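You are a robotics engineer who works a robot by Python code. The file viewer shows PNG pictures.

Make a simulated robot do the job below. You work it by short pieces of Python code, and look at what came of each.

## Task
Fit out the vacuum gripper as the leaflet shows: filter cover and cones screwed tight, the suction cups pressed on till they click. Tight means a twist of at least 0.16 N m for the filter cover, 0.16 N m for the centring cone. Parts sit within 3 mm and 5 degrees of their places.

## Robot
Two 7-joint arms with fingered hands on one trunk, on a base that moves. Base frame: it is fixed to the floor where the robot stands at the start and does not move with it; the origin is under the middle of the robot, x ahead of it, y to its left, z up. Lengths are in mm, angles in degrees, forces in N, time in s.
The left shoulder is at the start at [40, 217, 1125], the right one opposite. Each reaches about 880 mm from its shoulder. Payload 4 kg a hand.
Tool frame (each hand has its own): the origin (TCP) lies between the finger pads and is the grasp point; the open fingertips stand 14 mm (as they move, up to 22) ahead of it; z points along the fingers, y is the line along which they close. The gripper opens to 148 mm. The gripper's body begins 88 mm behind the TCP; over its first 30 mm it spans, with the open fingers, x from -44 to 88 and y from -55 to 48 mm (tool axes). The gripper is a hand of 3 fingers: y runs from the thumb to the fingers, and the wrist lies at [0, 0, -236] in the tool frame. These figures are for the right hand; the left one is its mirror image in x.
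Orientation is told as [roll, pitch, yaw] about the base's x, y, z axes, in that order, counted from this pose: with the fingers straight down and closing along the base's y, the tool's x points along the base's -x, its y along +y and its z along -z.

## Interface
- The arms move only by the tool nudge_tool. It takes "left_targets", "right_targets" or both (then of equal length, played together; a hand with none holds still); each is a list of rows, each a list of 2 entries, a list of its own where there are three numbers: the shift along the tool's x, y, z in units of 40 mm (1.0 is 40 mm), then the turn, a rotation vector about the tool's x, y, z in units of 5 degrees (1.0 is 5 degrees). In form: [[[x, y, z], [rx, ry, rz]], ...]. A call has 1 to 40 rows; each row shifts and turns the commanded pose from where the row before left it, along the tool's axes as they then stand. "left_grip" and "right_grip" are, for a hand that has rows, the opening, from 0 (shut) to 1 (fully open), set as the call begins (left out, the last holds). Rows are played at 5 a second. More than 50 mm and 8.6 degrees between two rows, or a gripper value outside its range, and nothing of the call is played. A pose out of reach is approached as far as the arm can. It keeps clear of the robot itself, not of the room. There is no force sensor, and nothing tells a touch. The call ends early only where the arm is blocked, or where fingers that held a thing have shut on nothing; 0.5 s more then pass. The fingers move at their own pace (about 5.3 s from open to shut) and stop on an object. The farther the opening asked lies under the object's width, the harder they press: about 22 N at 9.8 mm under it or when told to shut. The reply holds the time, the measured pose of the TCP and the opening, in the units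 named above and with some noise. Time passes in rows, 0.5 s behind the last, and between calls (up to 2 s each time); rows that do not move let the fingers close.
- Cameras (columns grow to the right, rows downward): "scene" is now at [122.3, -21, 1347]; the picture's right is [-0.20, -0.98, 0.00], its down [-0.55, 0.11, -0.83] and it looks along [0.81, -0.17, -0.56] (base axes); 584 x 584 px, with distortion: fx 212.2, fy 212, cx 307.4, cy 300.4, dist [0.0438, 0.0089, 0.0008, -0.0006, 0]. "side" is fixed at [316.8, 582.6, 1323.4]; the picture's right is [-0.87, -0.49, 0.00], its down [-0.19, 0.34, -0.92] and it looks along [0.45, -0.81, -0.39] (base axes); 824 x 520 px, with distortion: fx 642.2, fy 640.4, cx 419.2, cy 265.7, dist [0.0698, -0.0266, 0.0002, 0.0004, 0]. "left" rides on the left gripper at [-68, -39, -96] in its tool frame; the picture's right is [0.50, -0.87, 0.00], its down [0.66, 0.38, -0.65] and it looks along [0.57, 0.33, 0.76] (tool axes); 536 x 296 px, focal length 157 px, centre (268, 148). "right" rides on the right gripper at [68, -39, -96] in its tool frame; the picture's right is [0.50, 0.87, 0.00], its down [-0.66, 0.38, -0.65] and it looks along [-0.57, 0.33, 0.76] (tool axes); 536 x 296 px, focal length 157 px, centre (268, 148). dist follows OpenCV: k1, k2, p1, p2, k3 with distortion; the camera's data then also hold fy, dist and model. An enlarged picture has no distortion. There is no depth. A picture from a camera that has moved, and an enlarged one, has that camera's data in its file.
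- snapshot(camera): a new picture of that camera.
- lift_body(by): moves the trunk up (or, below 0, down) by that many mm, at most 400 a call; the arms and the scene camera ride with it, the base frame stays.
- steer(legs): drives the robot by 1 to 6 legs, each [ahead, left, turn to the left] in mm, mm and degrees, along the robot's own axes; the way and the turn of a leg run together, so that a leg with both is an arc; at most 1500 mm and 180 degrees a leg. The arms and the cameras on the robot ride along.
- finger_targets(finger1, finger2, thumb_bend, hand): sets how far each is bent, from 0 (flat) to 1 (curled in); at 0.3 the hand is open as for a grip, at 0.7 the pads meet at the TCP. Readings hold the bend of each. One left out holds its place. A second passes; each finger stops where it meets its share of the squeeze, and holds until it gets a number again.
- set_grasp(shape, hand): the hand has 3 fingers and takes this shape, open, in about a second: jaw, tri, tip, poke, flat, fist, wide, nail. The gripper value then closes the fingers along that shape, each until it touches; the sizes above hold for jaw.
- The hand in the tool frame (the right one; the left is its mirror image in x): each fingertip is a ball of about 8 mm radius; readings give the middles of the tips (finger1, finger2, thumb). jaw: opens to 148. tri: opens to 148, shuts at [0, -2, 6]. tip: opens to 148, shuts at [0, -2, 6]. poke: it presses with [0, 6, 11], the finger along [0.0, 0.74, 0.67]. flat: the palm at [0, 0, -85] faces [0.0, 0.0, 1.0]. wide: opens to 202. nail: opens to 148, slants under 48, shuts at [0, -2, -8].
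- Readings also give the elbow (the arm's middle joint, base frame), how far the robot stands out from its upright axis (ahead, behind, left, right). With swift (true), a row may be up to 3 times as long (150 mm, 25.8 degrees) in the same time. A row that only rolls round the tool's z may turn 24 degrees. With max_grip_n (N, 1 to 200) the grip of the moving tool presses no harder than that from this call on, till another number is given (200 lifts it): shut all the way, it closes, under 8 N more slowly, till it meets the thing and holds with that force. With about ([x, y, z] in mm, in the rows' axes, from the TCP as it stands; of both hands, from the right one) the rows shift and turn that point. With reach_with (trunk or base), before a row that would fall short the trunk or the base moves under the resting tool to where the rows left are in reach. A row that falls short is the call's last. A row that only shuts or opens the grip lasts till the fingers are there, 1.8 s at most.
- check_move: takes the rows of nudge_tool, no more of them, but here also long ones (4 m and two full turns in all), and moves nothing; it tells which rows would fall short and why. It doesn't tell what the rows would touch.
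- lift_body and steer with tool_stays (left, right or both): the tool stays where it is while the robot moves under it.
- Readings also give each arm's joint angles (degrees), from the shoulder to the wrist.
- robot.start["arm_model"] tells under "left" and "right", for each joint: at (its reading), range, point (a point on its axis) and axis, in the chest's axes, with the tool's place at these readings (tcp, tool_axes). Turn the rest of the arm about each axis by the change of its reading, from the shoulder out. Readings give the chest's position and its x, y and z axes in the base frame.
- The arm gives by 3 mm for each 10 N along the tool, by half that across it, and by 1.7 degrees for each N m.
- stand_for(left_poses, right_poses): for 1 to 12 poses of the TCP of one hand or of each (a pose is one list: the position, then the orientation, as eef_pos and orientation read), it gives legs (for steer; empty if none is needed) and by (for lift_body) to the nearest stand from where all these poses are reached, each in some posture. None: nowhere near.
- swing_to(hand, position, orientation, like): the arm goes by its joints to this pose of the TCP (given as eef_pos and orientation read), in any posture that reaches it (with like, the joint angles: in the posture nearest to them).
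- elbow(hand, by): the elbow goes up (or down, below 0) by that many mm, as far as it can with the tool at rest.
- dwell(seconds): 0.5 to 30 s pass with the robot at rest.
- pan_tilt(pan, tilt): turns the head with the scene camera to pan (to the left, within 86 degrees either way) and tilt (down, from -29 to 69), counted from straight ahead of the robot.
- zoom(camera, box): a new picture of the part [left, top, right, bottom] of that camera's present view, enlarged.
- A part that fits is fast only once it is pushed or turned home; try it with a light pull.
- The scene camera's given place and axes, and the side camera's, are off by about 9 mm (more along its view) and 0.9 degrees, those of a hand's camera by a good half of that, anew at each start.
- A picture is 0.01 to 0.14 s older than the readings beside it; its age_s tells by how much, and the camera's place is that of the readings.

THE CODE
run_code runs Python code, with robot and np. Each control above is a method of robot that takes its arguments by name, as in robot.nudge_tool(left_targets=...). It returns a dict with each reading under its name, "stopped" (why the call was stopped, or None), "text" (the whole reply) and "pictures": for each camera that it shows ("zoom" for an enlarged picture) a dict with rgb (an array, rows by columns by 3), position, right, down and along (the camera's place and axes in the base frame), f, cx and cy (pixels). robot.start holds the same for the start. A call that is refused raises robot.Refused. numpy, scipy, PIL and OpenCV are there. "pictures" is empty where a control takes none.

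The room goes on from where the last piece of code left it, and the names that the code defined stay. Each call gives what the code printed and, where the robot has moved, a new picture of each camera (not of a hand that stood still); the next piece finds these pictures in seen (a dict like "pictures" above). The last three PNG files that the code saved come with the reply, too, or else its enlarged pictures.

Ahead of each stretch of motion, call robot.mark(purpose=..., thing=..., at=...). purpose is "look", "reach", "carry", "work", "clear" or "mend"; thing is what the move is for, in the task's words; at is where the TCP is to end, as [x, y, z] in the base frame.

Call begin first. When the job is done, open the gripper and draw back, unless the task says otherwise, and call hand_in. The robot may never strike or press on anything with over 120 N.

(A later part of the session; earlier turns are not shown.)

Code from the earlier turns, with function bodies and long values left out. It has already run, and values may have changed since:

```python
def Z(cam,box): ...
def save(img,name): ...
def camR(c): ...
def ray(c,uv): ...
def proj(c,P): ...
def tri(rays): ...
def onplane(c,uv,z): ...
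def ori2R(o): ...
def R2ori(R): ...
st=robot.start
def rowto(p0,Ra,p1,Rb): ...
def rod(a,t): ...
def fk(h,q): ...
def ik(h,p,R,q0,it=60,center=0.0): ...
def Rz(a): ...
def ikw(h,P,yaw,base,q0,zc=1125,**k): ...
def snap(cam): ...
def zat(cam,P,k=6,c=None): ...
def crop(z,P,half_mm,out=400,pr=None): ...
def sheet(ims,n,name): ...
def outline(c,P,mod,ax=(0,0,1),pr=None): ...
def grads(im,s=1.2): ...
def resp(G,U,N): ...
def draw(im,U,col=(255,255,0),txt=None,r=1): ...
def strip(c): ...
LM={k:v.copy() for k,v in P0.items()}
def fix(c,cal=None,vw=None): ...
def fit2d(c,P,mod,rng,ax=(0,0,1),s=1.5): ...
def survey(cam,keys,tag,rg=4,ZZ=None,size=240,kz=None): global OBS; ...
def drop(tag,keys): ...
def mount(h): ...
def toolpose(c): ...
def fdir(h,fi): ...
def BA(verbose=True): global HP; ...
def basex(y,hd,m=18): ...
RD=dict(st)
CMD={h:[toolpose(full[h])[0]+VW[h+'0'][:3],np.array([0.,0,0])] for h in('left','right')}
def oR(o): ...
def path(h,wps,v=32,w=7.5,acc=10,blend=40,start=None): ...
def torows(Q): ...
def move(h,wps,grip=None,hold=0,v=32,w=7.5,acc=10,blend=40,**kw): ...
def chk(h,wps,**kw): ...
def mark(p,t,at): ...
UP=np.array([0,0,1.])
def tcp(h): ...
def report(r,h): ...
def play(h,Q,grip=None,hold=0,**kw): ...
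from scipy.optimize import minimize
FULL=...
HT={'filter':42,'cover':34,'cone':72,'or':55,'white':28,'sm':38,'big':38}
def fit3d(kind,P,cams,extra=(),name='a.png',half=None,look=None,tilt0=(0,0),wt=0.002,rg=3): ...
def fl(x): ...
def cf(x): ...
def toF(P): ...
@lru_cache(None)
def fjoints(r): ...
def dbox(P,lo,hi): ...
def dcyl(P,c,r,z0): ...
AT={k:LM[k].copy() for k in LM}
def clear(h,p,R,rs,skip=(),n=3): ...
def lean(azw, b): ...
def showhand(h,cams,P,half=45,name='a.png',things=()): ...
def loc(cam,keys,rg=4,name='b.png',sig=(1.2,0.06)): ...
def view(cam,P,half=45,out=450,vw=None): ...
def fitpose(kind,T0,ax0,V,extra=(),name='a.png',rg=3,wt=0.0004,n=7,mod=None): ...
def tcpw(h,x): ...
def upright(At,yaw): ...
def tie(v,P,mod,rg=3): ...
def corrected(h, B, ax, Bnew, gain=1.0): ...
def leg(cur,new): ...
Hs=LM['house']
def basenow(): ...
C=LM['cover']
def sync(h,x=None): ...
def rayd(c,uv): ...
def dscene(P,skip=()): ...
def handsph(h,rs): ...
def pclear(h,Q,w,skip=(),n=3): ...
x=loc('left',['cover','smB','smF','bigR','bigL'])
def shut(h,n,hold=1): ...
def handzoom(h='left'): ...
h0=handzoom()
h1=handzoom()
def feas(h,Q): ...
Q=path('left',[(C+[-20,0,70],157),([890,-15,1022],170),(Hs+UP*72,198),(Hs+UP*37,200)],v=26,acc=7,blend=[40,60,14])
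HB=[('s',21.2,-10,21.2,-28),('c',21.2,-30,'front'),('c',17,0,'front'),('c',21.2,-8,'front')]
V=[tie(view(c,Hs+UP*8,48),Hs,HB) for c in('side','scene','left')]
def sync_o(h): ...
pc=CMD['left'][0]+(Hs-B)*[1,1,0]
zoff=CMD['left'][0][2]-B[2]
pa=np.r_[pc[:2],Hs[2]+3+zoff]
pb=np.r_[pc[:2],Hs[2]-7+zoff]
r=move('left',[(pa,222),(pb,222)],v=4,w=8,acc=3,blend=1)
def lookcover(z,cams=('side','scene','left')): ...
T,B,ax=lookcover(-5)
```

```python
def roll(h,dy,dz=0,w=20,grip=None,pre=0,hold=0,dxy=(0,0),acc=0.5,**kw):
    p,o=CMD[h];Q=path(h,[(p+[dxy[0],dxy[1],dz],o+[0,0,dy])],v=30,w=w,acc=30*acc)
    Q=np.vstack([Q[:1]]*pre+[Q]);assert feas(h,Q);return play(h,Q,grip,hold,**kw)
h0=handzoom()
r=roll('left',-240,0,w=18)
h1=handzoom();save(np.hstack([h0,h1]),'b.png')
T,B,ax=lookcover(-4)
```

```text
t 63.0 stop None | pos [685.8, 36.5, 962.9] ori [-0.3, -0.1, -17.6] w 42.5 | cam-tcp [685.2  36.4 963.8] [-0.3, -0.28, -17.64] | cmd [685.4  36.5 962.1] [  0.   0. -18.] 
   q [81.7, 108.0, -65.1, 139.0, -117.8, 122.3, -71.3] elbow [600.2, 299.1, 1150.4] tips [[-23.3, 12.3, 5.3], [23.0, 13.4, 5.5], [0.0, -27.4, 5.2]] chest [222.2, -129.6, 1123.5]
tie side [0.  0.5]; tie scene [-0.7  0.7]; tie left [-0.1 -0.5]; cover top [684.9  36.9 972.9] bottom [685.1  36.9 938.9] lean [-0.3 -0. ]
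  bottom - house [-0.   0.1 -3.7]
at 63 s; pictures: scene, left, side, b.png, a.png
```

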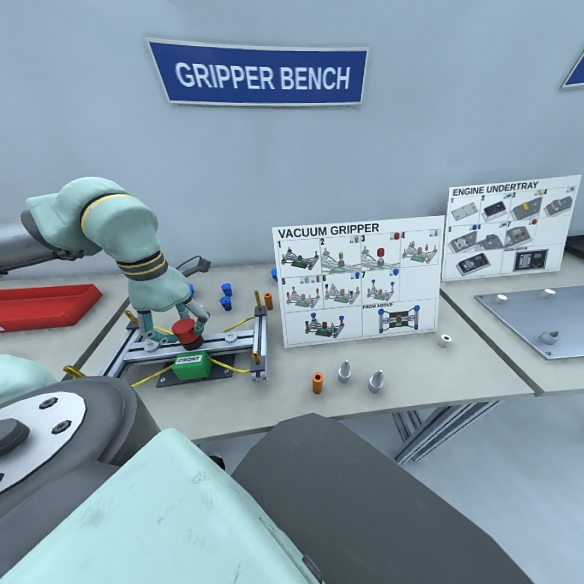

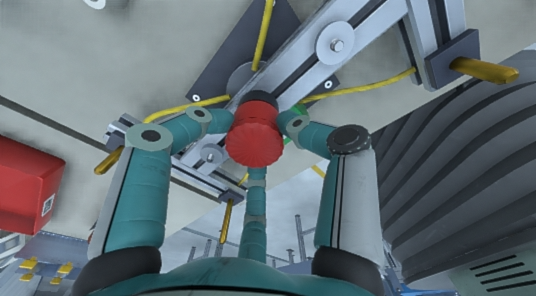

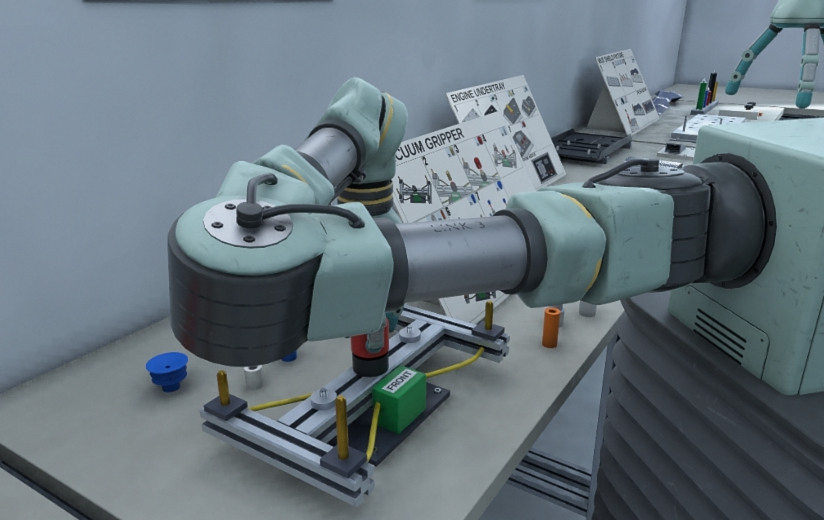

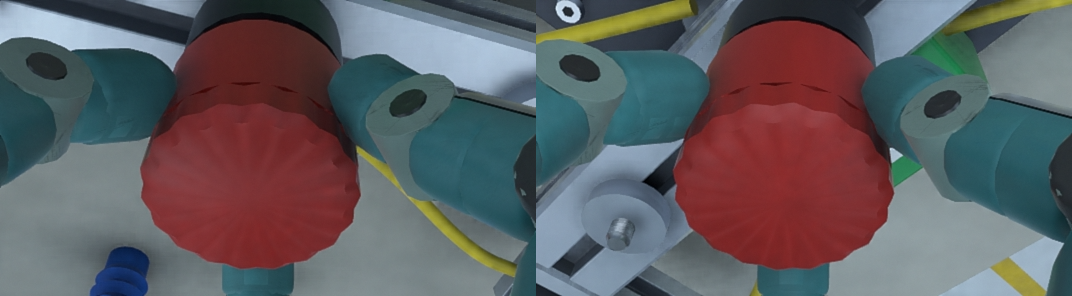

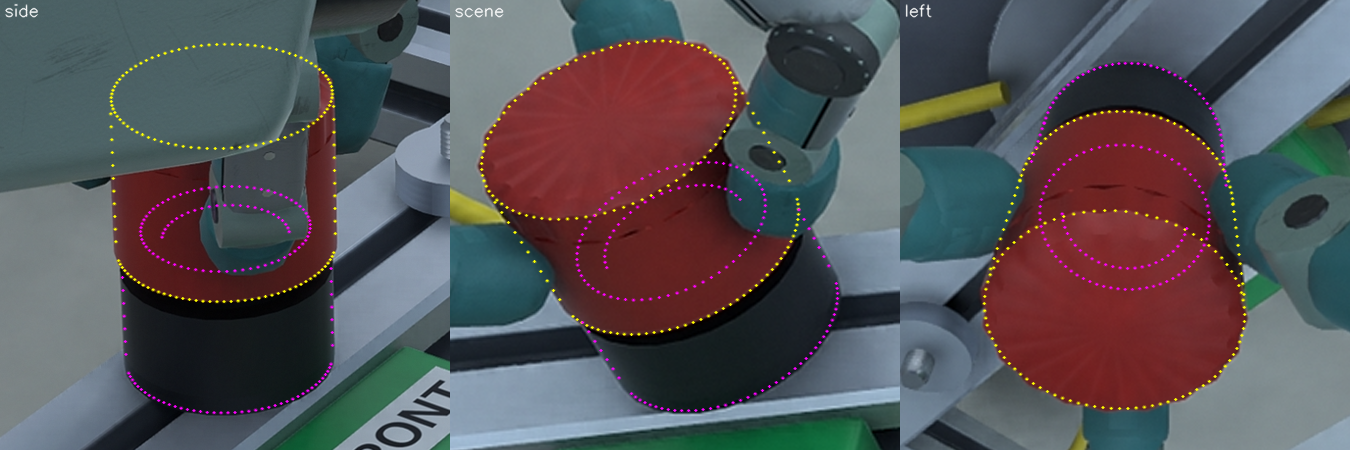

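```python
mark('work','filter cover',Hs+UP*17)
r=roll('left',-88,0,w=18)
r=roll('left',315,0.5,w=23,grip=54,pre=2)
r=shut('left',12,hold=1);h0=handzoom()
r=roll('left',-315,-3,w=20)
h1=handzoom();save(np.hstack([h0,h1]),'b.png')
T,B,ax=lookcover(-7)
```

```text
t 64.9 stop None | pos [686.0, 36.4, 962.4] ori [0.3, -0.2, -105.7] w 42.3 | cam-tcp [685.1  35.6 962.8] [0.31, -0.26, -105.66] | cmd [685.4  36.5 962.1] [   0.    0. -106.] 
   q [72.2, 109.7, -58.9, 139.0, -114.2, 115.8, -156.7] elbow [594.4, 300.2, 1168.3] tips [[-23.3, 12.3, 5.3], [24.3, 12.9, 5.4], [0.0, -27.4, 5.2]] chest [221.9, -129.7, 1123.4]
t 69.8 stop None | pos [685.4, 37.9, 961.0] ori [0.0, 0.1, -151.1] w 53.1 | cam-tcp [685.4  36.1 960.7] [-0.06, 0.05, -151.05] | cmd [685.4  36.5 962.6] [  0.   0. 209.] 
   q [114.5, 105.8, -90.3, 139.3, -132.0, 142.3, 145.0] elbow [615.5, 288.8, 1095.6] tips [[-29.8, 16.5, 5.7], [29.7, 16.7, 6.2], [0.0, -34.6, 6.0]] chest [222.3, -131.0, 1123.9]
t 71.0 stop None | pos [686.0, 36.7, 959.3] ori [-0.1, 0.1, -151.2] w 40.7 | cam-tcp [685.   36.5 960.2] [-0.04, 0.01, -151.22] | cmd [685.4  36.5 962.6] [  0.   0. 209.] 
   q [114.6, 105.6, -90.4, 139.2, -131.9, 142.2, 145.1] elbow [616.0, 289.5, 1097.4] tips [[-23.4, 13.5, 5.5], [23.7, 13.1, 6.2], [-0.2, -28.1, 6.0]] chest [222.5, -131.0, 1123.9]
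t 75.2 stop None | pos [687.1, 35.4, 957.4] ori [0.1, -0.1, -105.9] w 40.9 | cam-tcp [685.8  35.6 958.2] [0.07, -0.07, -106.05] | cmd [685.4  36.5 959.6] [   0.    0. -106.] 
   q [71.4, 109.7, -59.6, 139.2, -114.1, 114.4, -156.3] elbow [595.0, 300.9, 1171.8] tips [[-24.8, 12.7, 5.6], [23.7, 13.1, 6.2], [-0.1, -28.3, 5.1]] chest [222.2, -131.1, 1123.7]
tie side [0.  0.5]; tie scene [-0.6  0.9]; tie left [-1.  -0.8]; cover top [685.1  36.9 970.8] bottom [685.3  36.5 936.8] lean [-0.4  0.5]
  bottom - house [ 0.1 -0.3 -5.8]
at 75 s; pictures: scene, left, side, b.png, a.png
```

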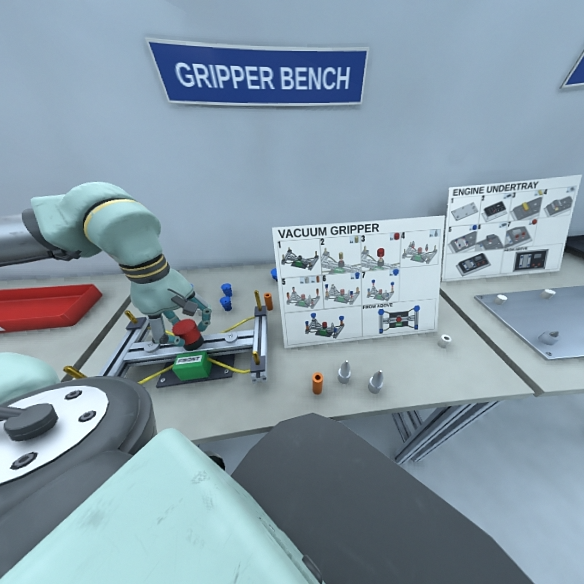

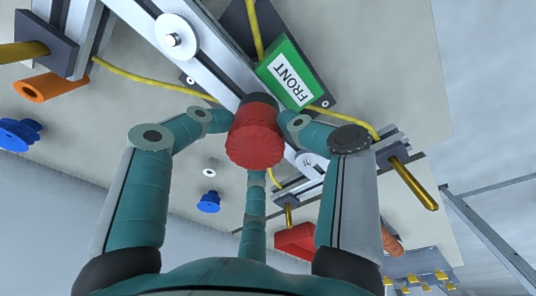

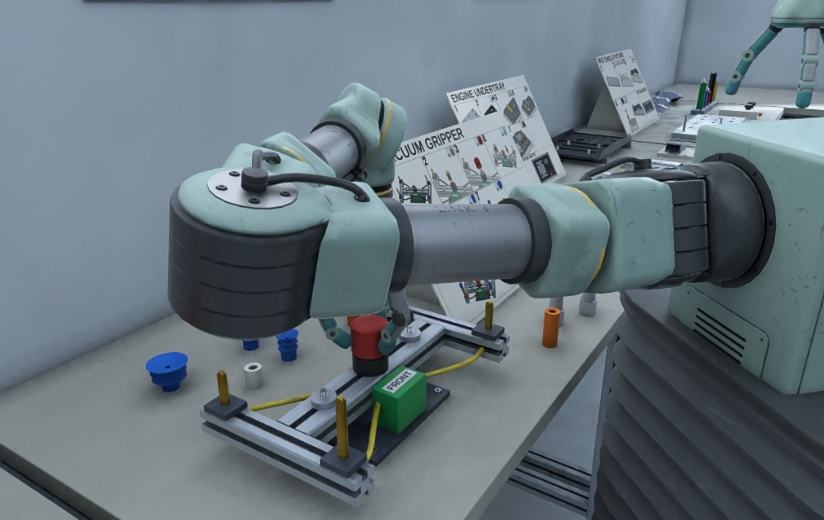

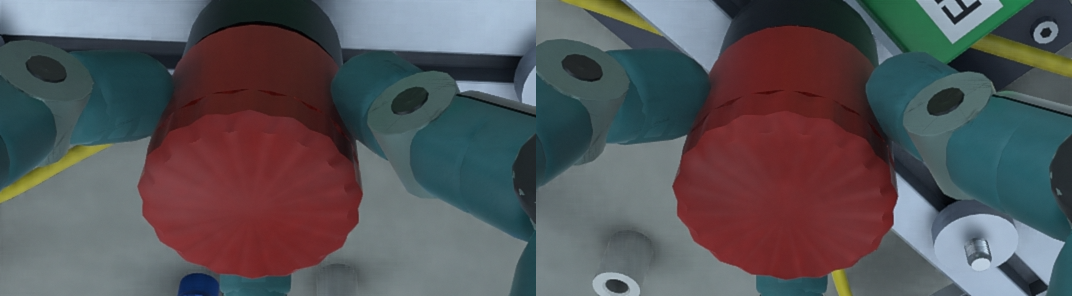

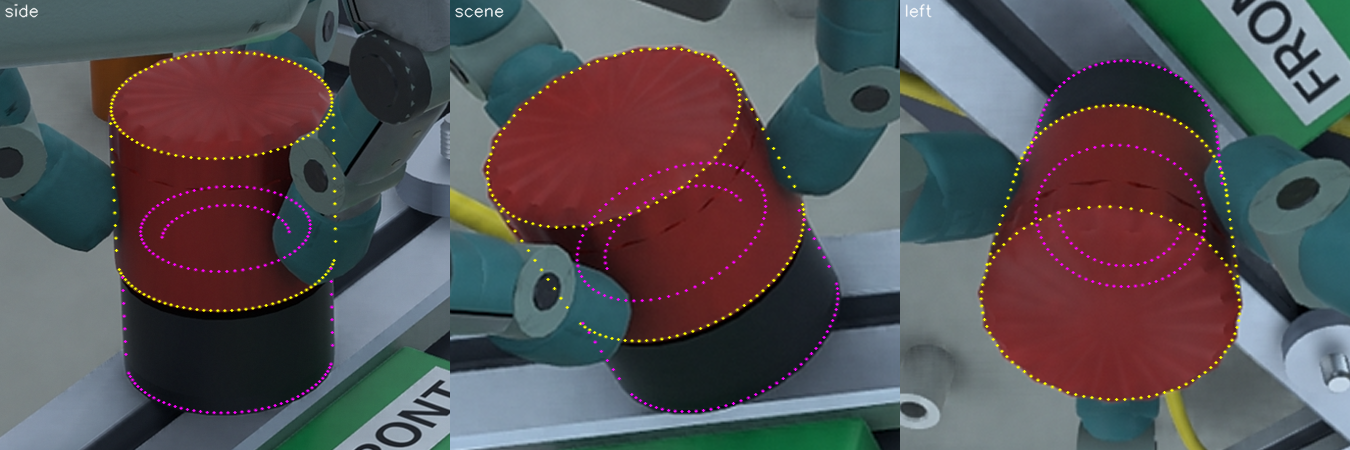

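```python
def gapview(P,half=26,cam='side'): return view(cam,P,half,out=400)['rgb']
g0=gapview(Hs-UP*5)
r=roll('left',325,0,w=23,grip=54,pre=2)
r=shut('left',12,hold=1);h0=handzoom()
r=roll('left',-200,-1.2,w=18)
h1=handzoom();save(np.hstack([h0,h1]),'b.png');g1=gapview(Hs-UP*5);save(np.hstack([g0,g1]),'c.png')
T,B,ax=lookcover(-7)
```

```text
t 80.1 stop None | pos [685.5, 36.2, 958.7] ori [0.0, 0.2, -141.0] w 53.4 | cam-tcp [685.9  35.5 957.8] [-0.04, 0.18, -141.01] | cmd [685.4  36.5 959.6] [  0.   0. 219.] 
   q [117.2, 105.8, -92.8, 139.3, -133.3, 143.5, 154.4] elbow [617.9, 290.0, 1091.6] tips [[-30.1, 17.9, 6.2], [29.9, 17.4, 5.8], [1.1, -34.3, 6.0]] chest [221.9, -129.8, 1123.1]
t 81.5 stop None | pos [684.1, 35.6, 957.8] ori [-0.1, 0.1, -141.1] w 41.7 | cam-tcp [685.7  35.  956.6] [-0.08, 0.1, -141.16] | cmd [685.4  36.5 959.6] [  0.   0. 219.] 
   q [117.1, 105.9, -92.8, 139.5, -133.3, 143.3, 154.3] elbow [616.1, 288.8, 1089.8] tips [[-24.0, 14.3, 6.2], [23.7, 14.1, 6.9], [0.1, -28.5, 5.0]] chest [222.1, -129.7, 1123.1]
t 84.6 stop None | pos [685.5, 37.2, 957.8] ori [-0.1, 0.1, 19.2] w 40.3 | cam-tcp [685.7  37.2 956. ] [-0.13, -0.09, 19.18] | cmd [685.4  36.5 958.4] [ 0.  0. 19.] 
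   q [87.3, 107.5, -71.0, 139.4, -120.3, 124.1, -35.1] elbow [603.1, 299.2, 1137.5] tips [[-22.4, 13.9, 6.2], [23.7, 14.1, 6.9], [0.1, -28.5, 5.0]] chest [222.6, -129.7, 1123.5]
tie side [0.  0.5]; tie scene [-0.4  0.9]; tie left [-0.4 -0.4]; cover top [685.1  36.8 969.7] bottom [685.3  36.8 935.7] lean [-0.4 -0. ]
  bottom - house [ 0.1 -0.  -7. ]
at 85 s; pictures: scene, left, side, b.png, c.png, a.png
```

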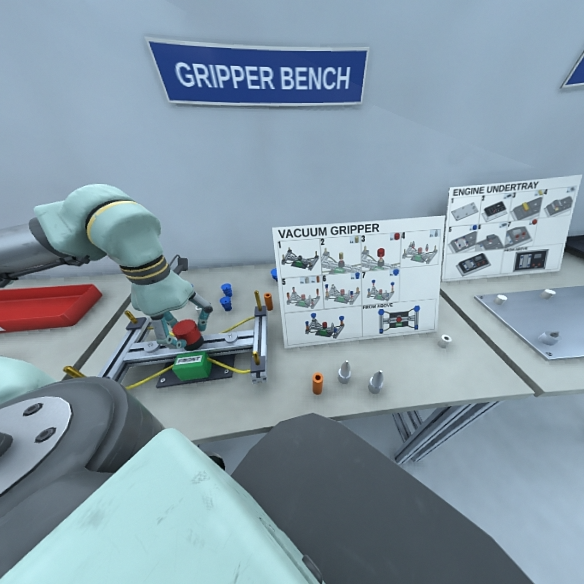

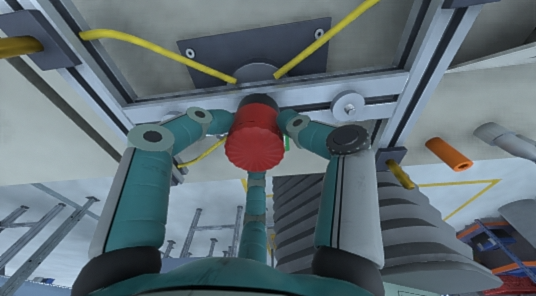

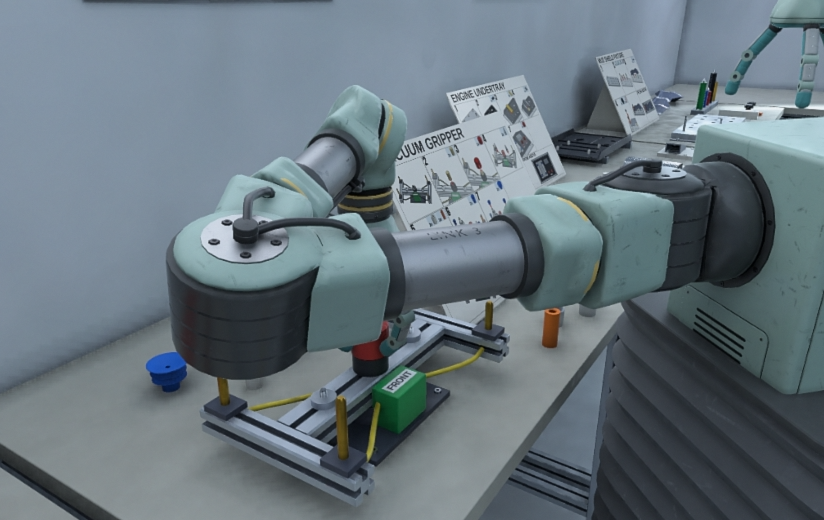

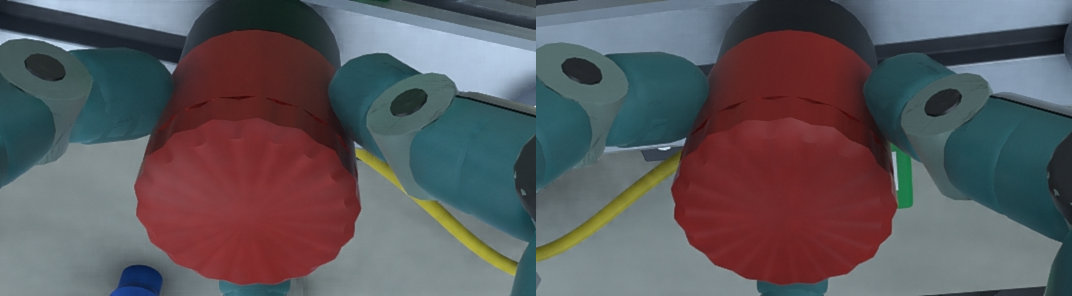

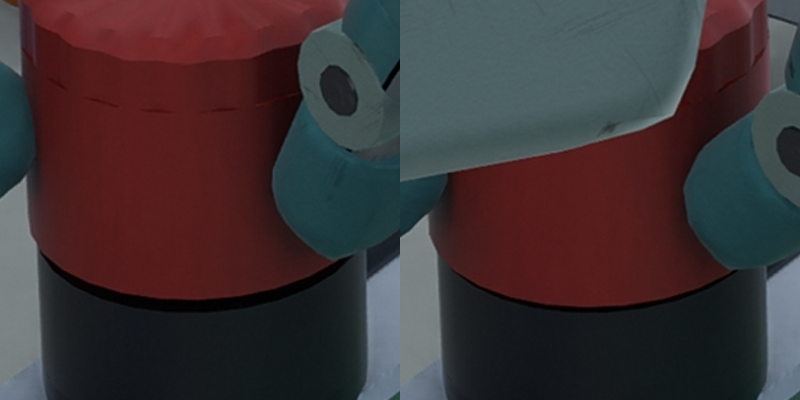

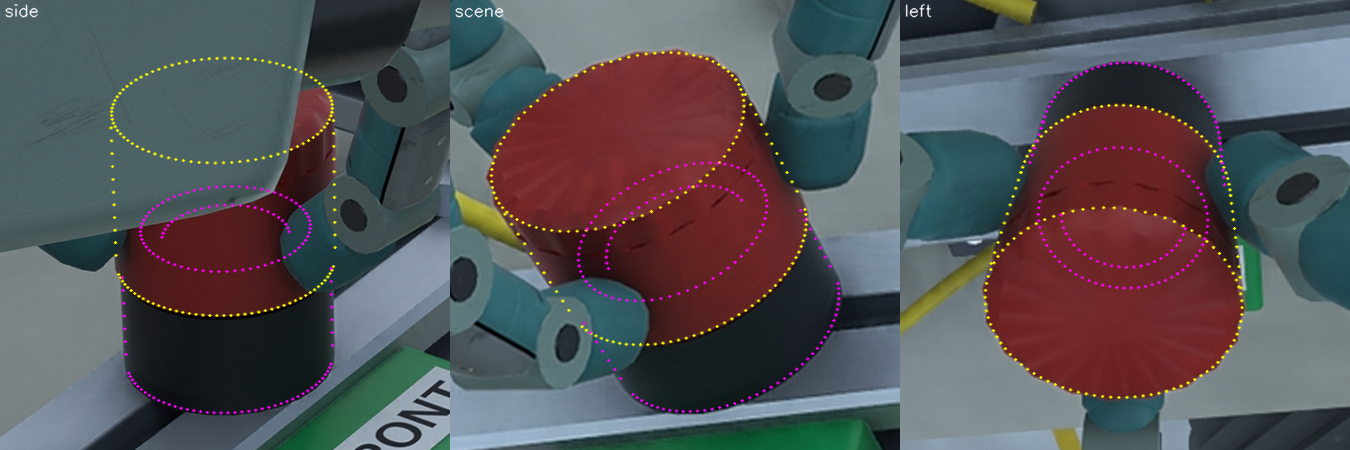

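```python
h0=h1;g0=g1
r=roll('left',-130,-0.7,w=16)
h1=handzoom();save(np.hstack([h0,h1]),'b.png');g1=gapview(Hs-UP*5);save(np.hstack([g0,g1]),'c.png')
T,B,ax=lookcover(-7.7)
```

```text
t 87.2 stop None | pos [684.3, 37.1, 955.6] ori [0.3, -0.1, -111.3] w 41.0 | cam-tcp [684.9  36.4 955.7] [0.36, -0.12, -111.17] | cmd [685.4  36.5 957.7] [   0.    0. -111.] 
   q [70.8, 110.0, -59.9, 139.6, -114.1, 113.0, -160.8] elbow [590.6, 302.7, 1172.1] tips [[-24.4, 13.6, 5.3], [22.7, 15.4, 6.2], [0.3, -26.9, 6.1]] chest [221.9, -130.4, 1124.5]
tie side [-0.   0.6]; tie scene [-0.5  0.9]; tie left [-0.6 -0.6]; cover top [684.9  36.9 969.2] bottom [685.3  36.6 935.2] lean [-0.6  0.6]
  bottom - house [ 0.2 -0.2 -7.4]
at 87 s; pictures: scene, left, side, b.png, c.png, a.png
```

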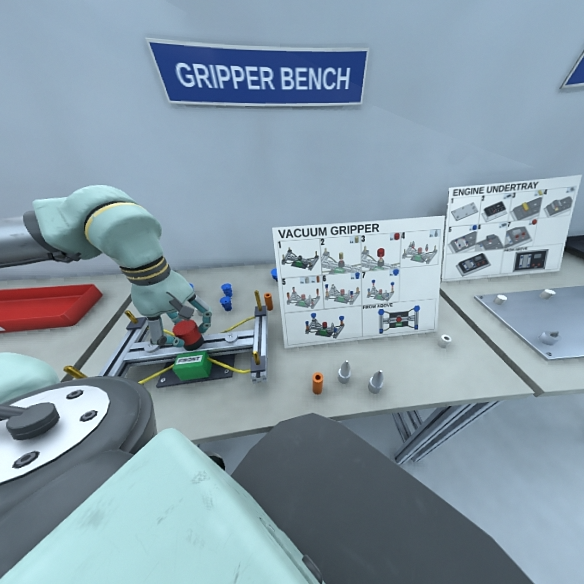

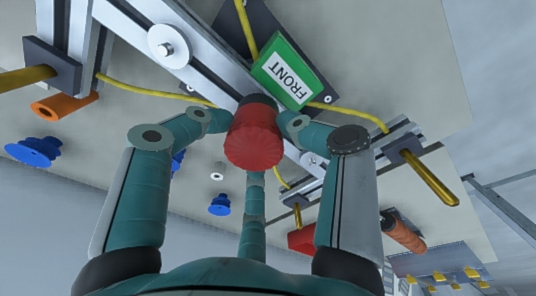

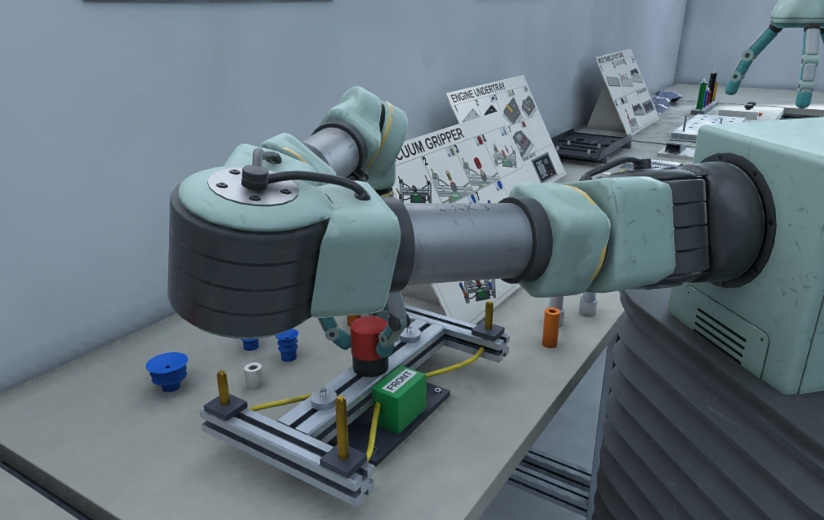

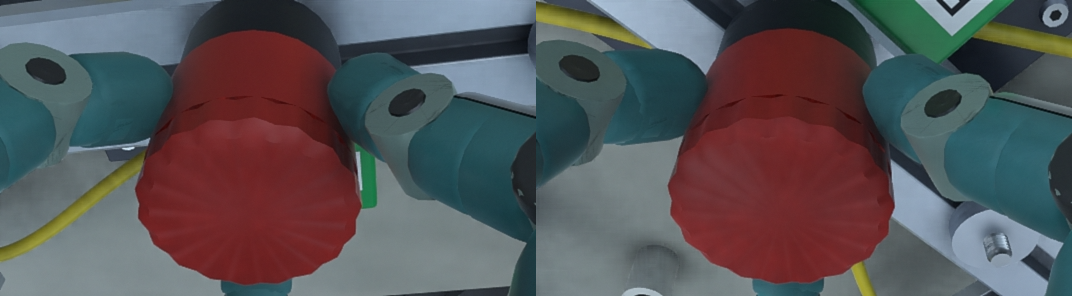

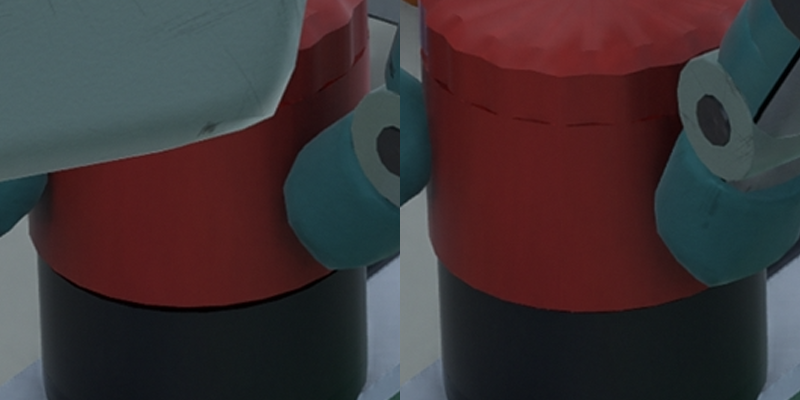

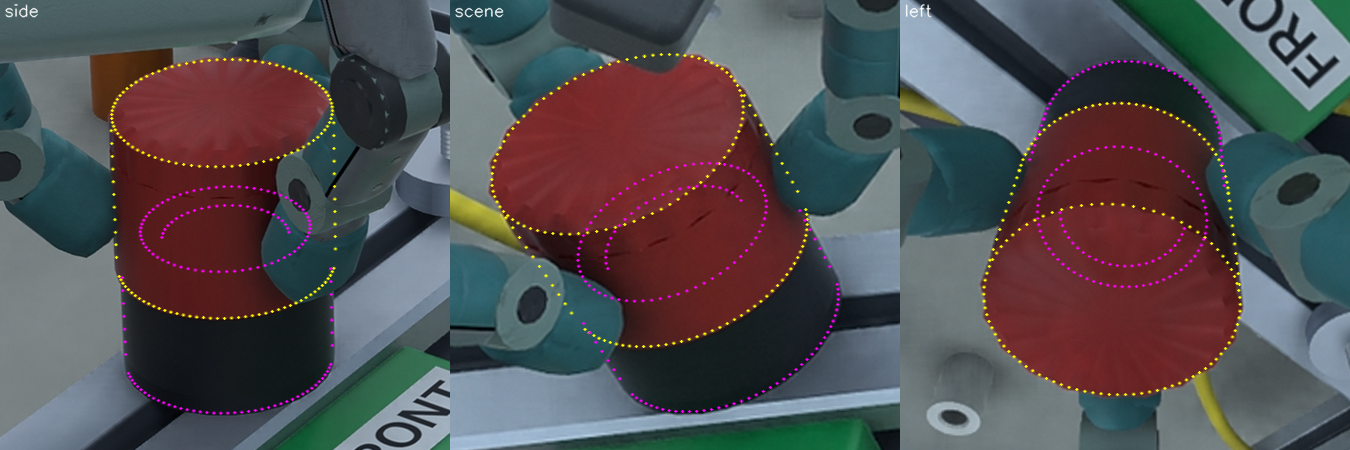

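```python
r=roll('left',230,0,w=23,grip=54,pre=2)
r=shut('left',12,hold=1);h0=handzoom()
r=roll('left',-125,-0.6,w=13)
h1=handzoom();save(np.hstack([h0,h1]),'b.png')
T,B,ax=lookcover(-8)
```

```text
t 91.3 stop None | pos [684.4, 36.6, 955.9] ori [0.1, 0.3, 119.1] w 54.7 | cam-tcp [685.2  34.7 954.8] [0.07, 0.22, 119.1] | cmd [685.4  36.5 957.7] [  0.   0. 119.] 
   q [99.4, 106.5, -79.9, 139.4, -124.9, 131.2, 61.4] elbow [607.5, 295.6, 1118.3] tips [[-31.1, 18.7, 6.2], [29.7, 17.8, 6.7], [0.5, -34.8, 6.1]] chest [222.1, -130.6, 1124.0]
t 92.7 stop None | pos [684.5, 36.8, 955.3] ori [0.1, 0.2, 119.0] w 39.4 | cam-tcp [684.7  36.1 954.5] [0.06, 0.09, 118.88] | cmd [685.4  36.5 957.7] [  0.   0. 119.] 
   q [99.3, 106.6, -80.0, 139.4, -124.9, 131.1, 61.3] elbow [607.5, 295.6, 1118.3] tips [[-24.0, 13.6, 6.2], [23.1, 12.6, 6.4], [-0.5, -27.9, 5.8]] chest [222.3, -130.5, 1124.0]
t 95.7 stop None | pos [687.2, 36.9, 955.6] ori [-0.3, 0.0, -5.2] w 38.7 | cam-tcp [686.1  36.2 953.5] [-0.21, -0.09, -5.31] | cmd [685.4  36.5 957.1] [ 0.  0. -6.] 
   q [84.4, 107.9, -69.5, 139.3, -119.2, 121.7, -58.6] elbow [600.1, 301.1, 1144.4] tips [[-19.7, 17.1, 5.5], [27.5, 8.6, 4.8], [-0.5, -27.9, 5.8]] chest [222.6, -129.4, 1124.6]
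tie side [0.  0.6]; tie scene [-0.6  0.8]; tie left [ 0.2 -1. ]; cover top [684.7  37.  968.5] bottom [684.8  36.9 934.5] lean [-0.2  0.1]
  bottom - house [-0.3  0.1 -8.2]
at 96 s; pictures: scene, left, side, b.png, a.png
```

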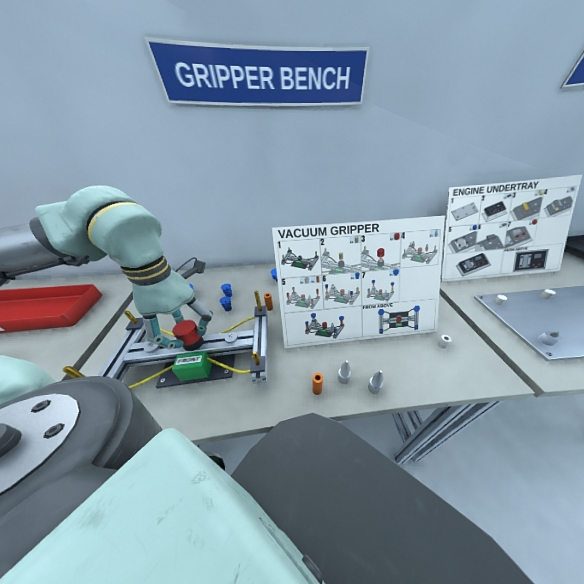

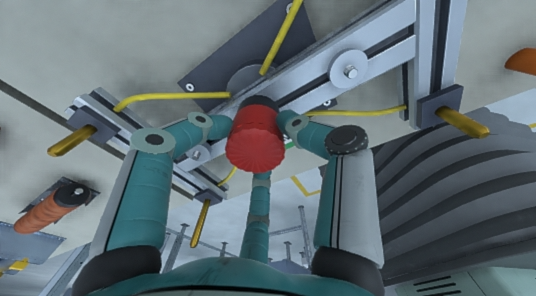

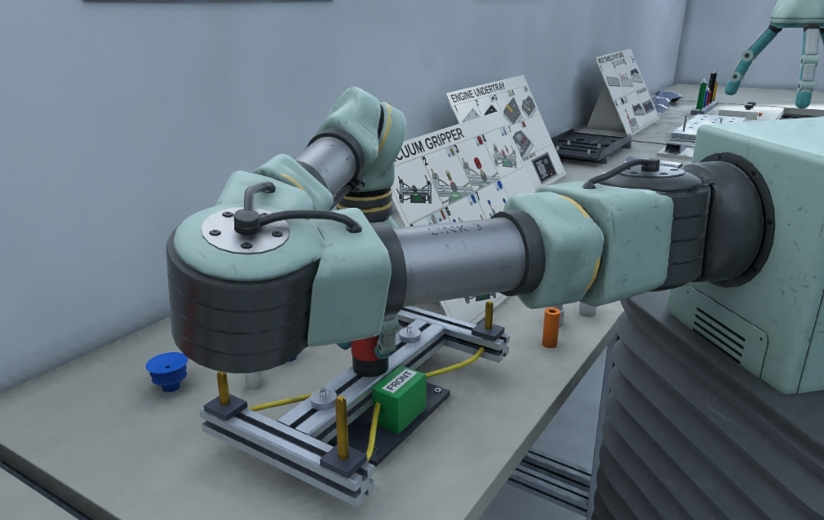

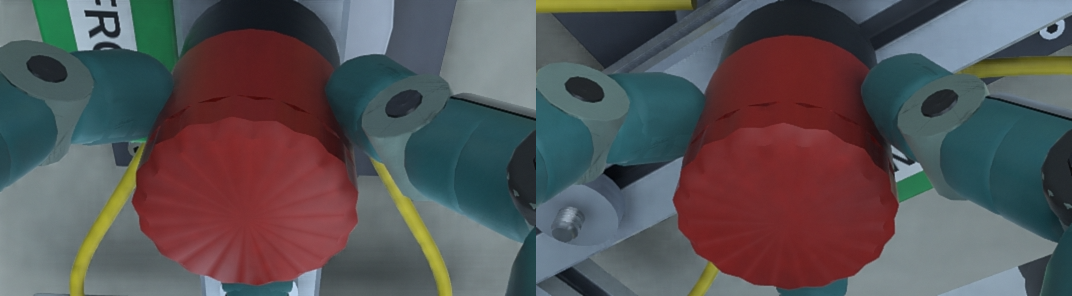

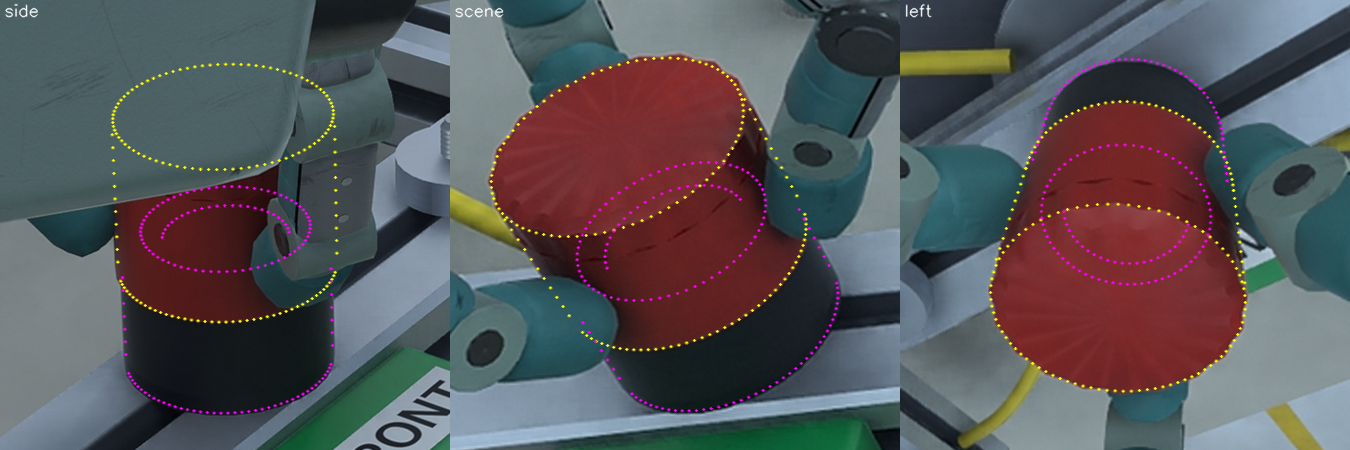

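```python
h0=h1;g0=gapview(Hs+UP*18,cam='scene',half=34)
r=roll('left',-11,0,w=5)
h1=handzoom();save(np.hstack([h0,h1]),'b.png');g1=gapview(Hs+UP*18,cam='scene',half=34);save(np.hstack([g0,g1]),'c.png')
```

```text
t 97.1 stop None | pos [683.2, 38.1, 954.3] ori [-0.3, 0.1, -15.8] w 38.5 | cam-tcp [683.3  37.8 953.8] [-0.33, 0.06, -15.85] | cmd [685.4  36.5 957.1] [  0.   0. -17.] 
   q [82.5, 108.3, -68.1, 139.5, -118.2, 120.3, -68.6] elbow [596.7, 305.7, 1146.2] tips [[-20.2, 19.3, 6.0], [23.9, 7.6, 5.4], [-0.5, -27.9, 5.8]] chest [220.7, -129.9, 1124.8]
at 97 s; pictures: scene, left, side, b.png, c.png
```

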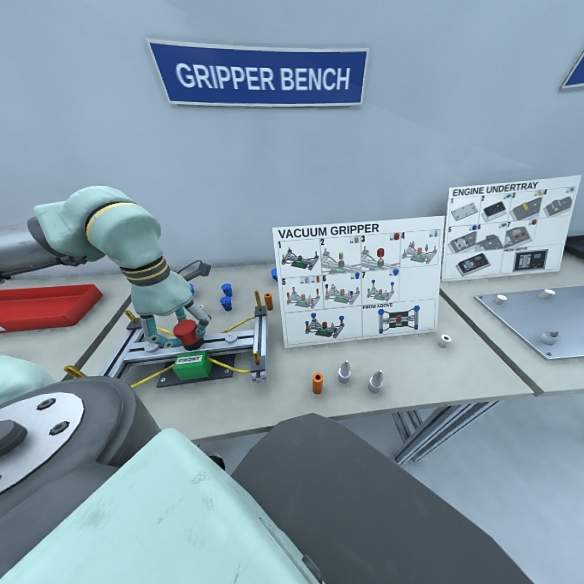

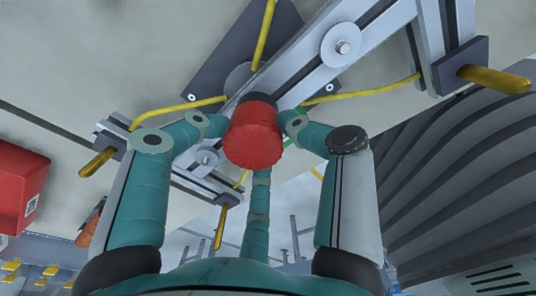

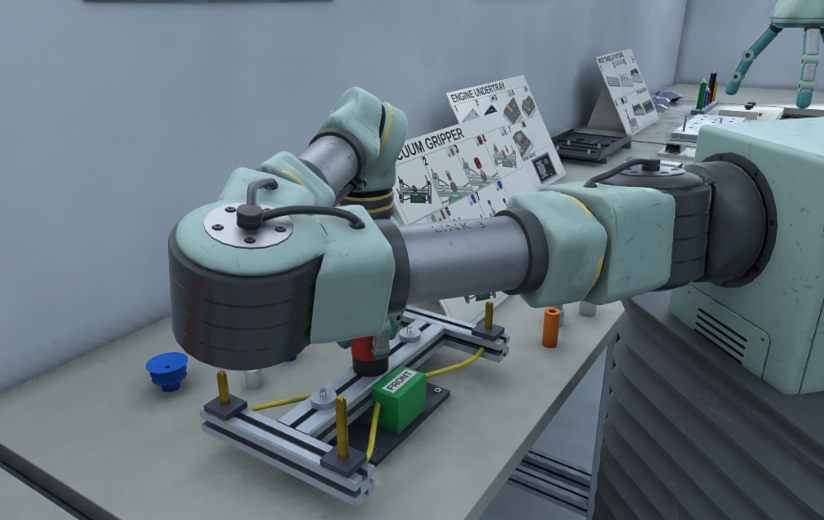

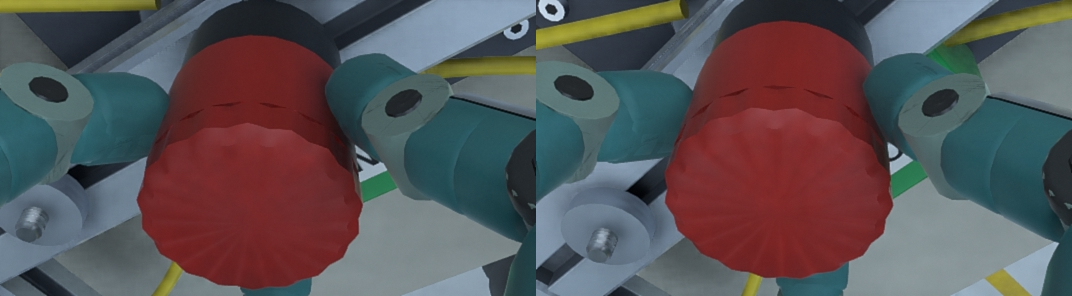

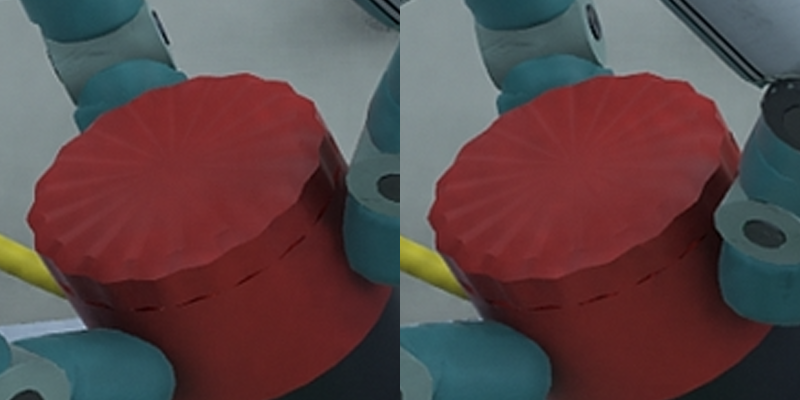

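```python
AT['cover']=Hs+UP*26
pc,oc=CMD['left'];pe=pc+[0,-10,62]
mark('clear','filter cover',pe)
Q=path('left',[(pc+UP*40,oc+[0,0,12]),(pe,oc+[0,0,35])],v=18,w=8,acc=8,blend=10);Q=np.vstack([Q[:1]]*3+[Q])
r=play('left',Q,grip=56)
mark('reach','centring cone',LM['cone1']-UP*47)
r=robot.steer(legs=[leg(basenow(),(152,-165,-40))]);report(r,'left');print(basenow(),{k:r[k] for k in r if k not in st})
sync('left')
c=fix(snap('left'));p,R=tcp('left')
def disc(uv,fi,w):
    o,d=ray(c,uv);o=R.T@(o-p);d=R.T@d;u=fdir('left',fi);t=np.cross(UP,u);t*=np.sign(o@t);P=o+d*(w-o@t)/(d@t);return np.array([P@u,P[2]])
for r_,m,dd in[(18.4,(170,139),(214,119)),(30,(148,134),(196,112)),(6.3,(190,146),(230,127)),(37,(137,132),(185,109))]:print(r_,disc(m,0,8.8),disc(dd,0,8.3),fjoints(float(r_))[1:3].ravel())
```

```text
t 100.3 stop None | pos [685.1, 27.4, 1015.5] ori [-0.3, 0.2, 18.0] w 55.7 | cam-tcp [ 685.7   27.4 1016.7] [-0.37, 0.06, 18.04] | cmd [ 685.4   26.5 1019.1] [ 0.  0. 18.] 
   q [83.9, 102.2, -53.5, 135.5, -121.2, 141.1, -43.0] elbow [628.4, 282.3, 1150.9] tips [[-30.8, 18.3, 6.0], [31.9, 18.0, 5.8], [0.6, -35.7, 6.0]] chest [223.2, -130.0, 1125.0]
t 102.2 stop None | pos [599.9, 36.8, 1016.1] ori [-0.4, 0.1, 23.9] w 55.7 | cam-tcp [ 599.1   36.1 1016.5] [-0.28, 0.05, 23.93] | cmd [ 685.4   26.5 1019.1] [ 0.  0. 18.] 
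   q [83.8, 102.1, -53.3, 135.5, -121.3, 141.2, -43.0] elbow [514.9, 282.6, 1148.4] tips [[-30.8, 18.3, 6.0], [31.9, 18.0, 5.8], [0.6, -35.7, 6.0]] chest [156.1, -166.9, 1124.5]
(np.float64(152.88233575681247), np.float64(-164.20062288330948), np.float64(-39.9941085269604)) {}
sync by [-85.9   9.9  -2.8]
18.4 [ 47.7 -39.3] [34.3 -8.8] [ 48.  -38.4  34.1  -7.4]
30 [ 56.1 -41.2] [45.5 -9.9] [ 55.6 -40.5  44.9  -8.3]
6.3 [ 38.6 -38.9] [23.1 -9.5] [ 38.1 -37.4  21.8  -7.5]
37 [ 59.9 -42.3] [ 51.4 -11.8] [ 59.3 -42.1  50.9  -9.2]
at 102 s; pictures: scene, right, left, side
```

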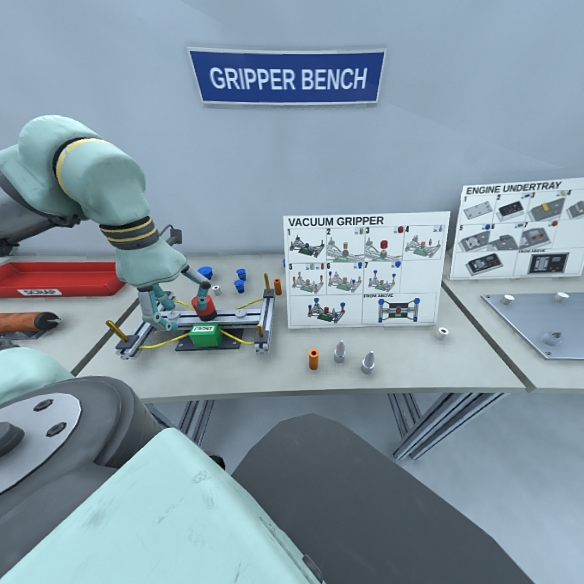

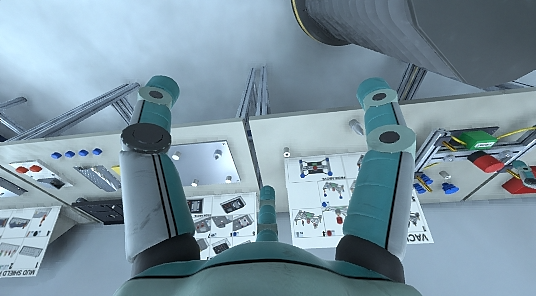

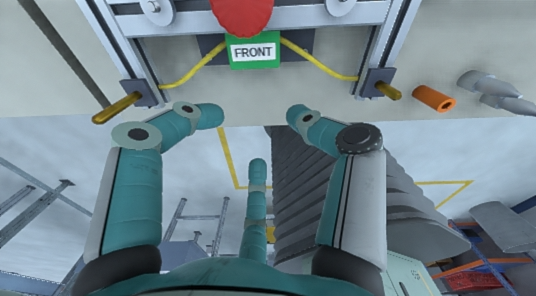

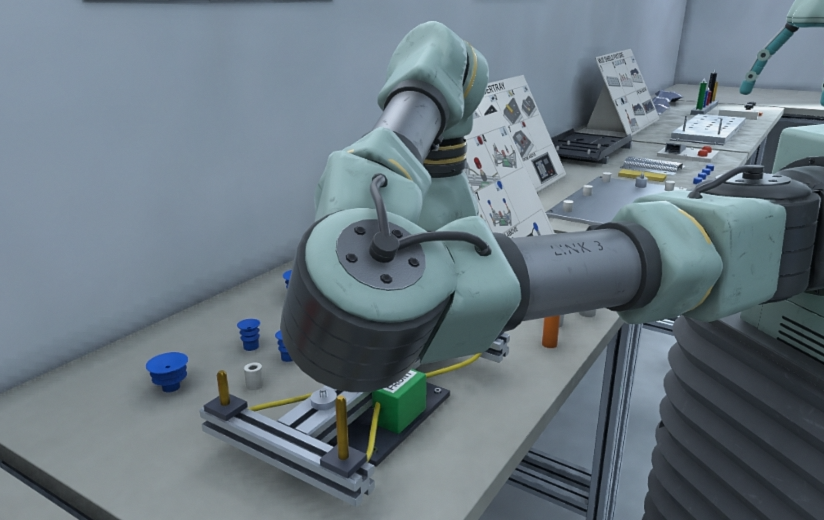

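```python
x=loc('left',['pinFR','pinFL','orF'],name=None);sync('left',x)
def bestyaw(k,dz,w,ys,tilt=(0,0),P=None):
    P=AT[k]+UP*dz if P is None else P
    for y in ys:print(y,clear('left',P,oR([tilt[0],tilt[1],y]),[w/2+8]*3,[k,'table'],2),end=' | ')
    print()
bestyaw('cone1',-48,40,range(60,181,15))
for z in(22,25,28):
  for w in(22,36):
    print(z,w,min(clear('left',LM['studL']+UP*(z-10),oR([0,0,y]),[w/2+8]*3,['studL'],1) for y in range(0,360,4)),min(clear('left',LM['studR']+UP*(z-10),oR([0,0,y]),[w/2+8]*3,['studR','cover','padR','beam','housebody','house','filter'],1) for y in range(0,360,4)))
```

```text
left16 offset [1.26, 0.19, 0.08, -0.02, -0.01, 0.04] {'pinFR': 0.21, 'pinFL': 0.05, 'orF': 0.16}
sync by [ 0.9 -0.3  0.3]
60 [(-1.7, 'orF', 5), (9.6, 'cone2', 16)] | 75 [(-5.9, 'orF', 5), (-3.7, 'cone2', 16)] | 90 [(-11.1, 'cone2', 16), (1.5, 'orF', 5)] | 105 [(-4.2, 'cone2', 16), (13.7, 'orF', 5)] | 120 [(9.0, 'cone2', 16), (26.9, 'orF', 5)] | 135 [(23.2, 'cone2', 16), (35.8, 'orF', 32)] | 150 [(22.8, 'orF', 31), (36.4, 'cone2', 15)] | 165 [(9.7, 'orF', 31), (23.8, 'cone2', 3)] | 180 [(-1.7, 'orF', 31), (9.6, 'cone2', 3)] | 
22 22 [(6.1, 'cover', 3)] [(23.1, 'railR', 35)]
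22 36 [(2.1, 'cover', 5)] [(19.2, 'railR', 10)]
25 22 [(7.7, 'cover', 5)] [(25.6, 'railR', 9)]
25 36 [(2.9, 'cover', 5)] [(21.6, 'railR', 10)]
28 22 [(8.6, 'cover', 5)] [(28.1, 'railR', 10)]
28 36 [(4.2, 'cover', 5)] [(24.1, 'railR', 10)]
at 102 s; pictures: 518_zoom.png, 519_zoom.png, 520_zoom.png
```

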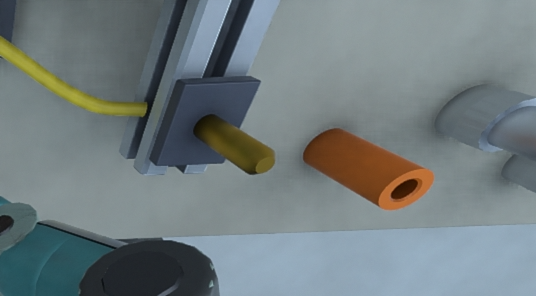

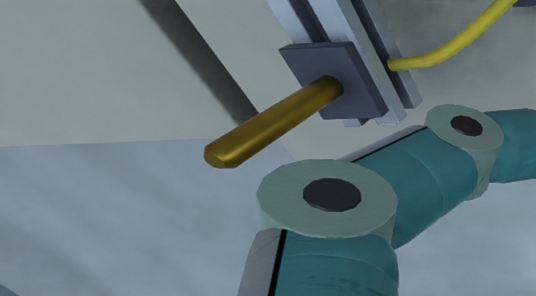

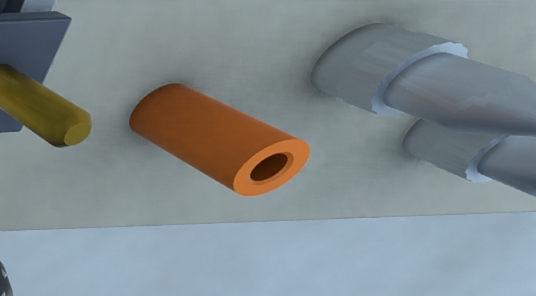

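```python
K=LM['cone1']
Q=path('left',[(np.r_[K[:2],1000],136),(K-UP*20,140)],v=30,w=8.2,acc=9,blend=50)
print(len(Q),pclear('left',Q,44,['table']));assert feas('left',Q)
r=play('left',Q,grip=40)
def inhand(kind,P,h='left',mod=None,name='a.png',half=None):
    # where the thing stands relative to the commanded pose, by the hand camera alone
    H=HT[kind];c0=snap(h);p,R=toolpose(c0);x=np.r_[CMD[h][0]-p,0,0,0];x[2]=(CMD[h][0][2]+p[2]+RD[h+'_eef_pos'][2])/3-p[2]
    v=view(h,P-UP*H*.5,half or max(40,H*.75),vw=x);mod=mod or FULL[kind]
    G1=grads(v['rgb'],3);G2=grads(v['rgb'],1.5)
    def cost(d,G):U,N=outline(v,P+d,mod);return -resp(G,U[None],N).mean()+0.02*d[2]**2
    sc=v['f']/((P-v['position'])@v['along']);o,_,_=fit2d(v,P,mod,4*sc,s=2.5);d0=onplane(v,proj(v,P-UP*H*.3)+o,P[2]-H*.3)-(P-UP*H*.3);out=[]
    for d in(d0,np.zeros(3)):
        for G,sp in((G1,.8),(G2,.3)):s=minimize(cost,d,args=(G,),method='Nelder-Mead',options=dict(initial_simplex=np.vstack([d,d+np.eye(3)*sp])));d=s.x
        out.append((s.fun,d))
    d=min(out,key=lambda a:a[0])[1]
    save(draw(v['rgb'],outline(v,P+d,mod)[0]),name);x[:3]-=d;print('true tcp',p+x[:3],'cmd',CMD[h][0]);return x
x=inhand('cone',K)
```

```text
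21 [(8.0, 'cone1', 24), (28.5, 'cone2', 19), (32.5, 'orF', 33)]
t 106.9 stop None | pos [561.9, -294.5, 902.7] ori [-0.1, -0.2, 139.9] w 39.0 | cam-tcp [ 563.6 -294.4  902.2] [-0.17, -0.32, 139.9] | cmd [ 564.1 -293.2  901.6] [  0.   0. 140.] 
   q [77.7, 40.0, -70.8, 125.2, -139.8, 132.2, 125.0] elbow [682.4, -52.8, 1070.5] tips [[-24.1, 13.8, 5.8], [24.1, 14.1, 6.3], [0.0, -27.3, 5.7]] chest [155.4, -168.0, 1123.9]
true tcp [ 563.2 -293.5  902.2] cmd [ 564.1 -293.2  901.6]
at 107 s; pictures: scene, left, side, a.png
```

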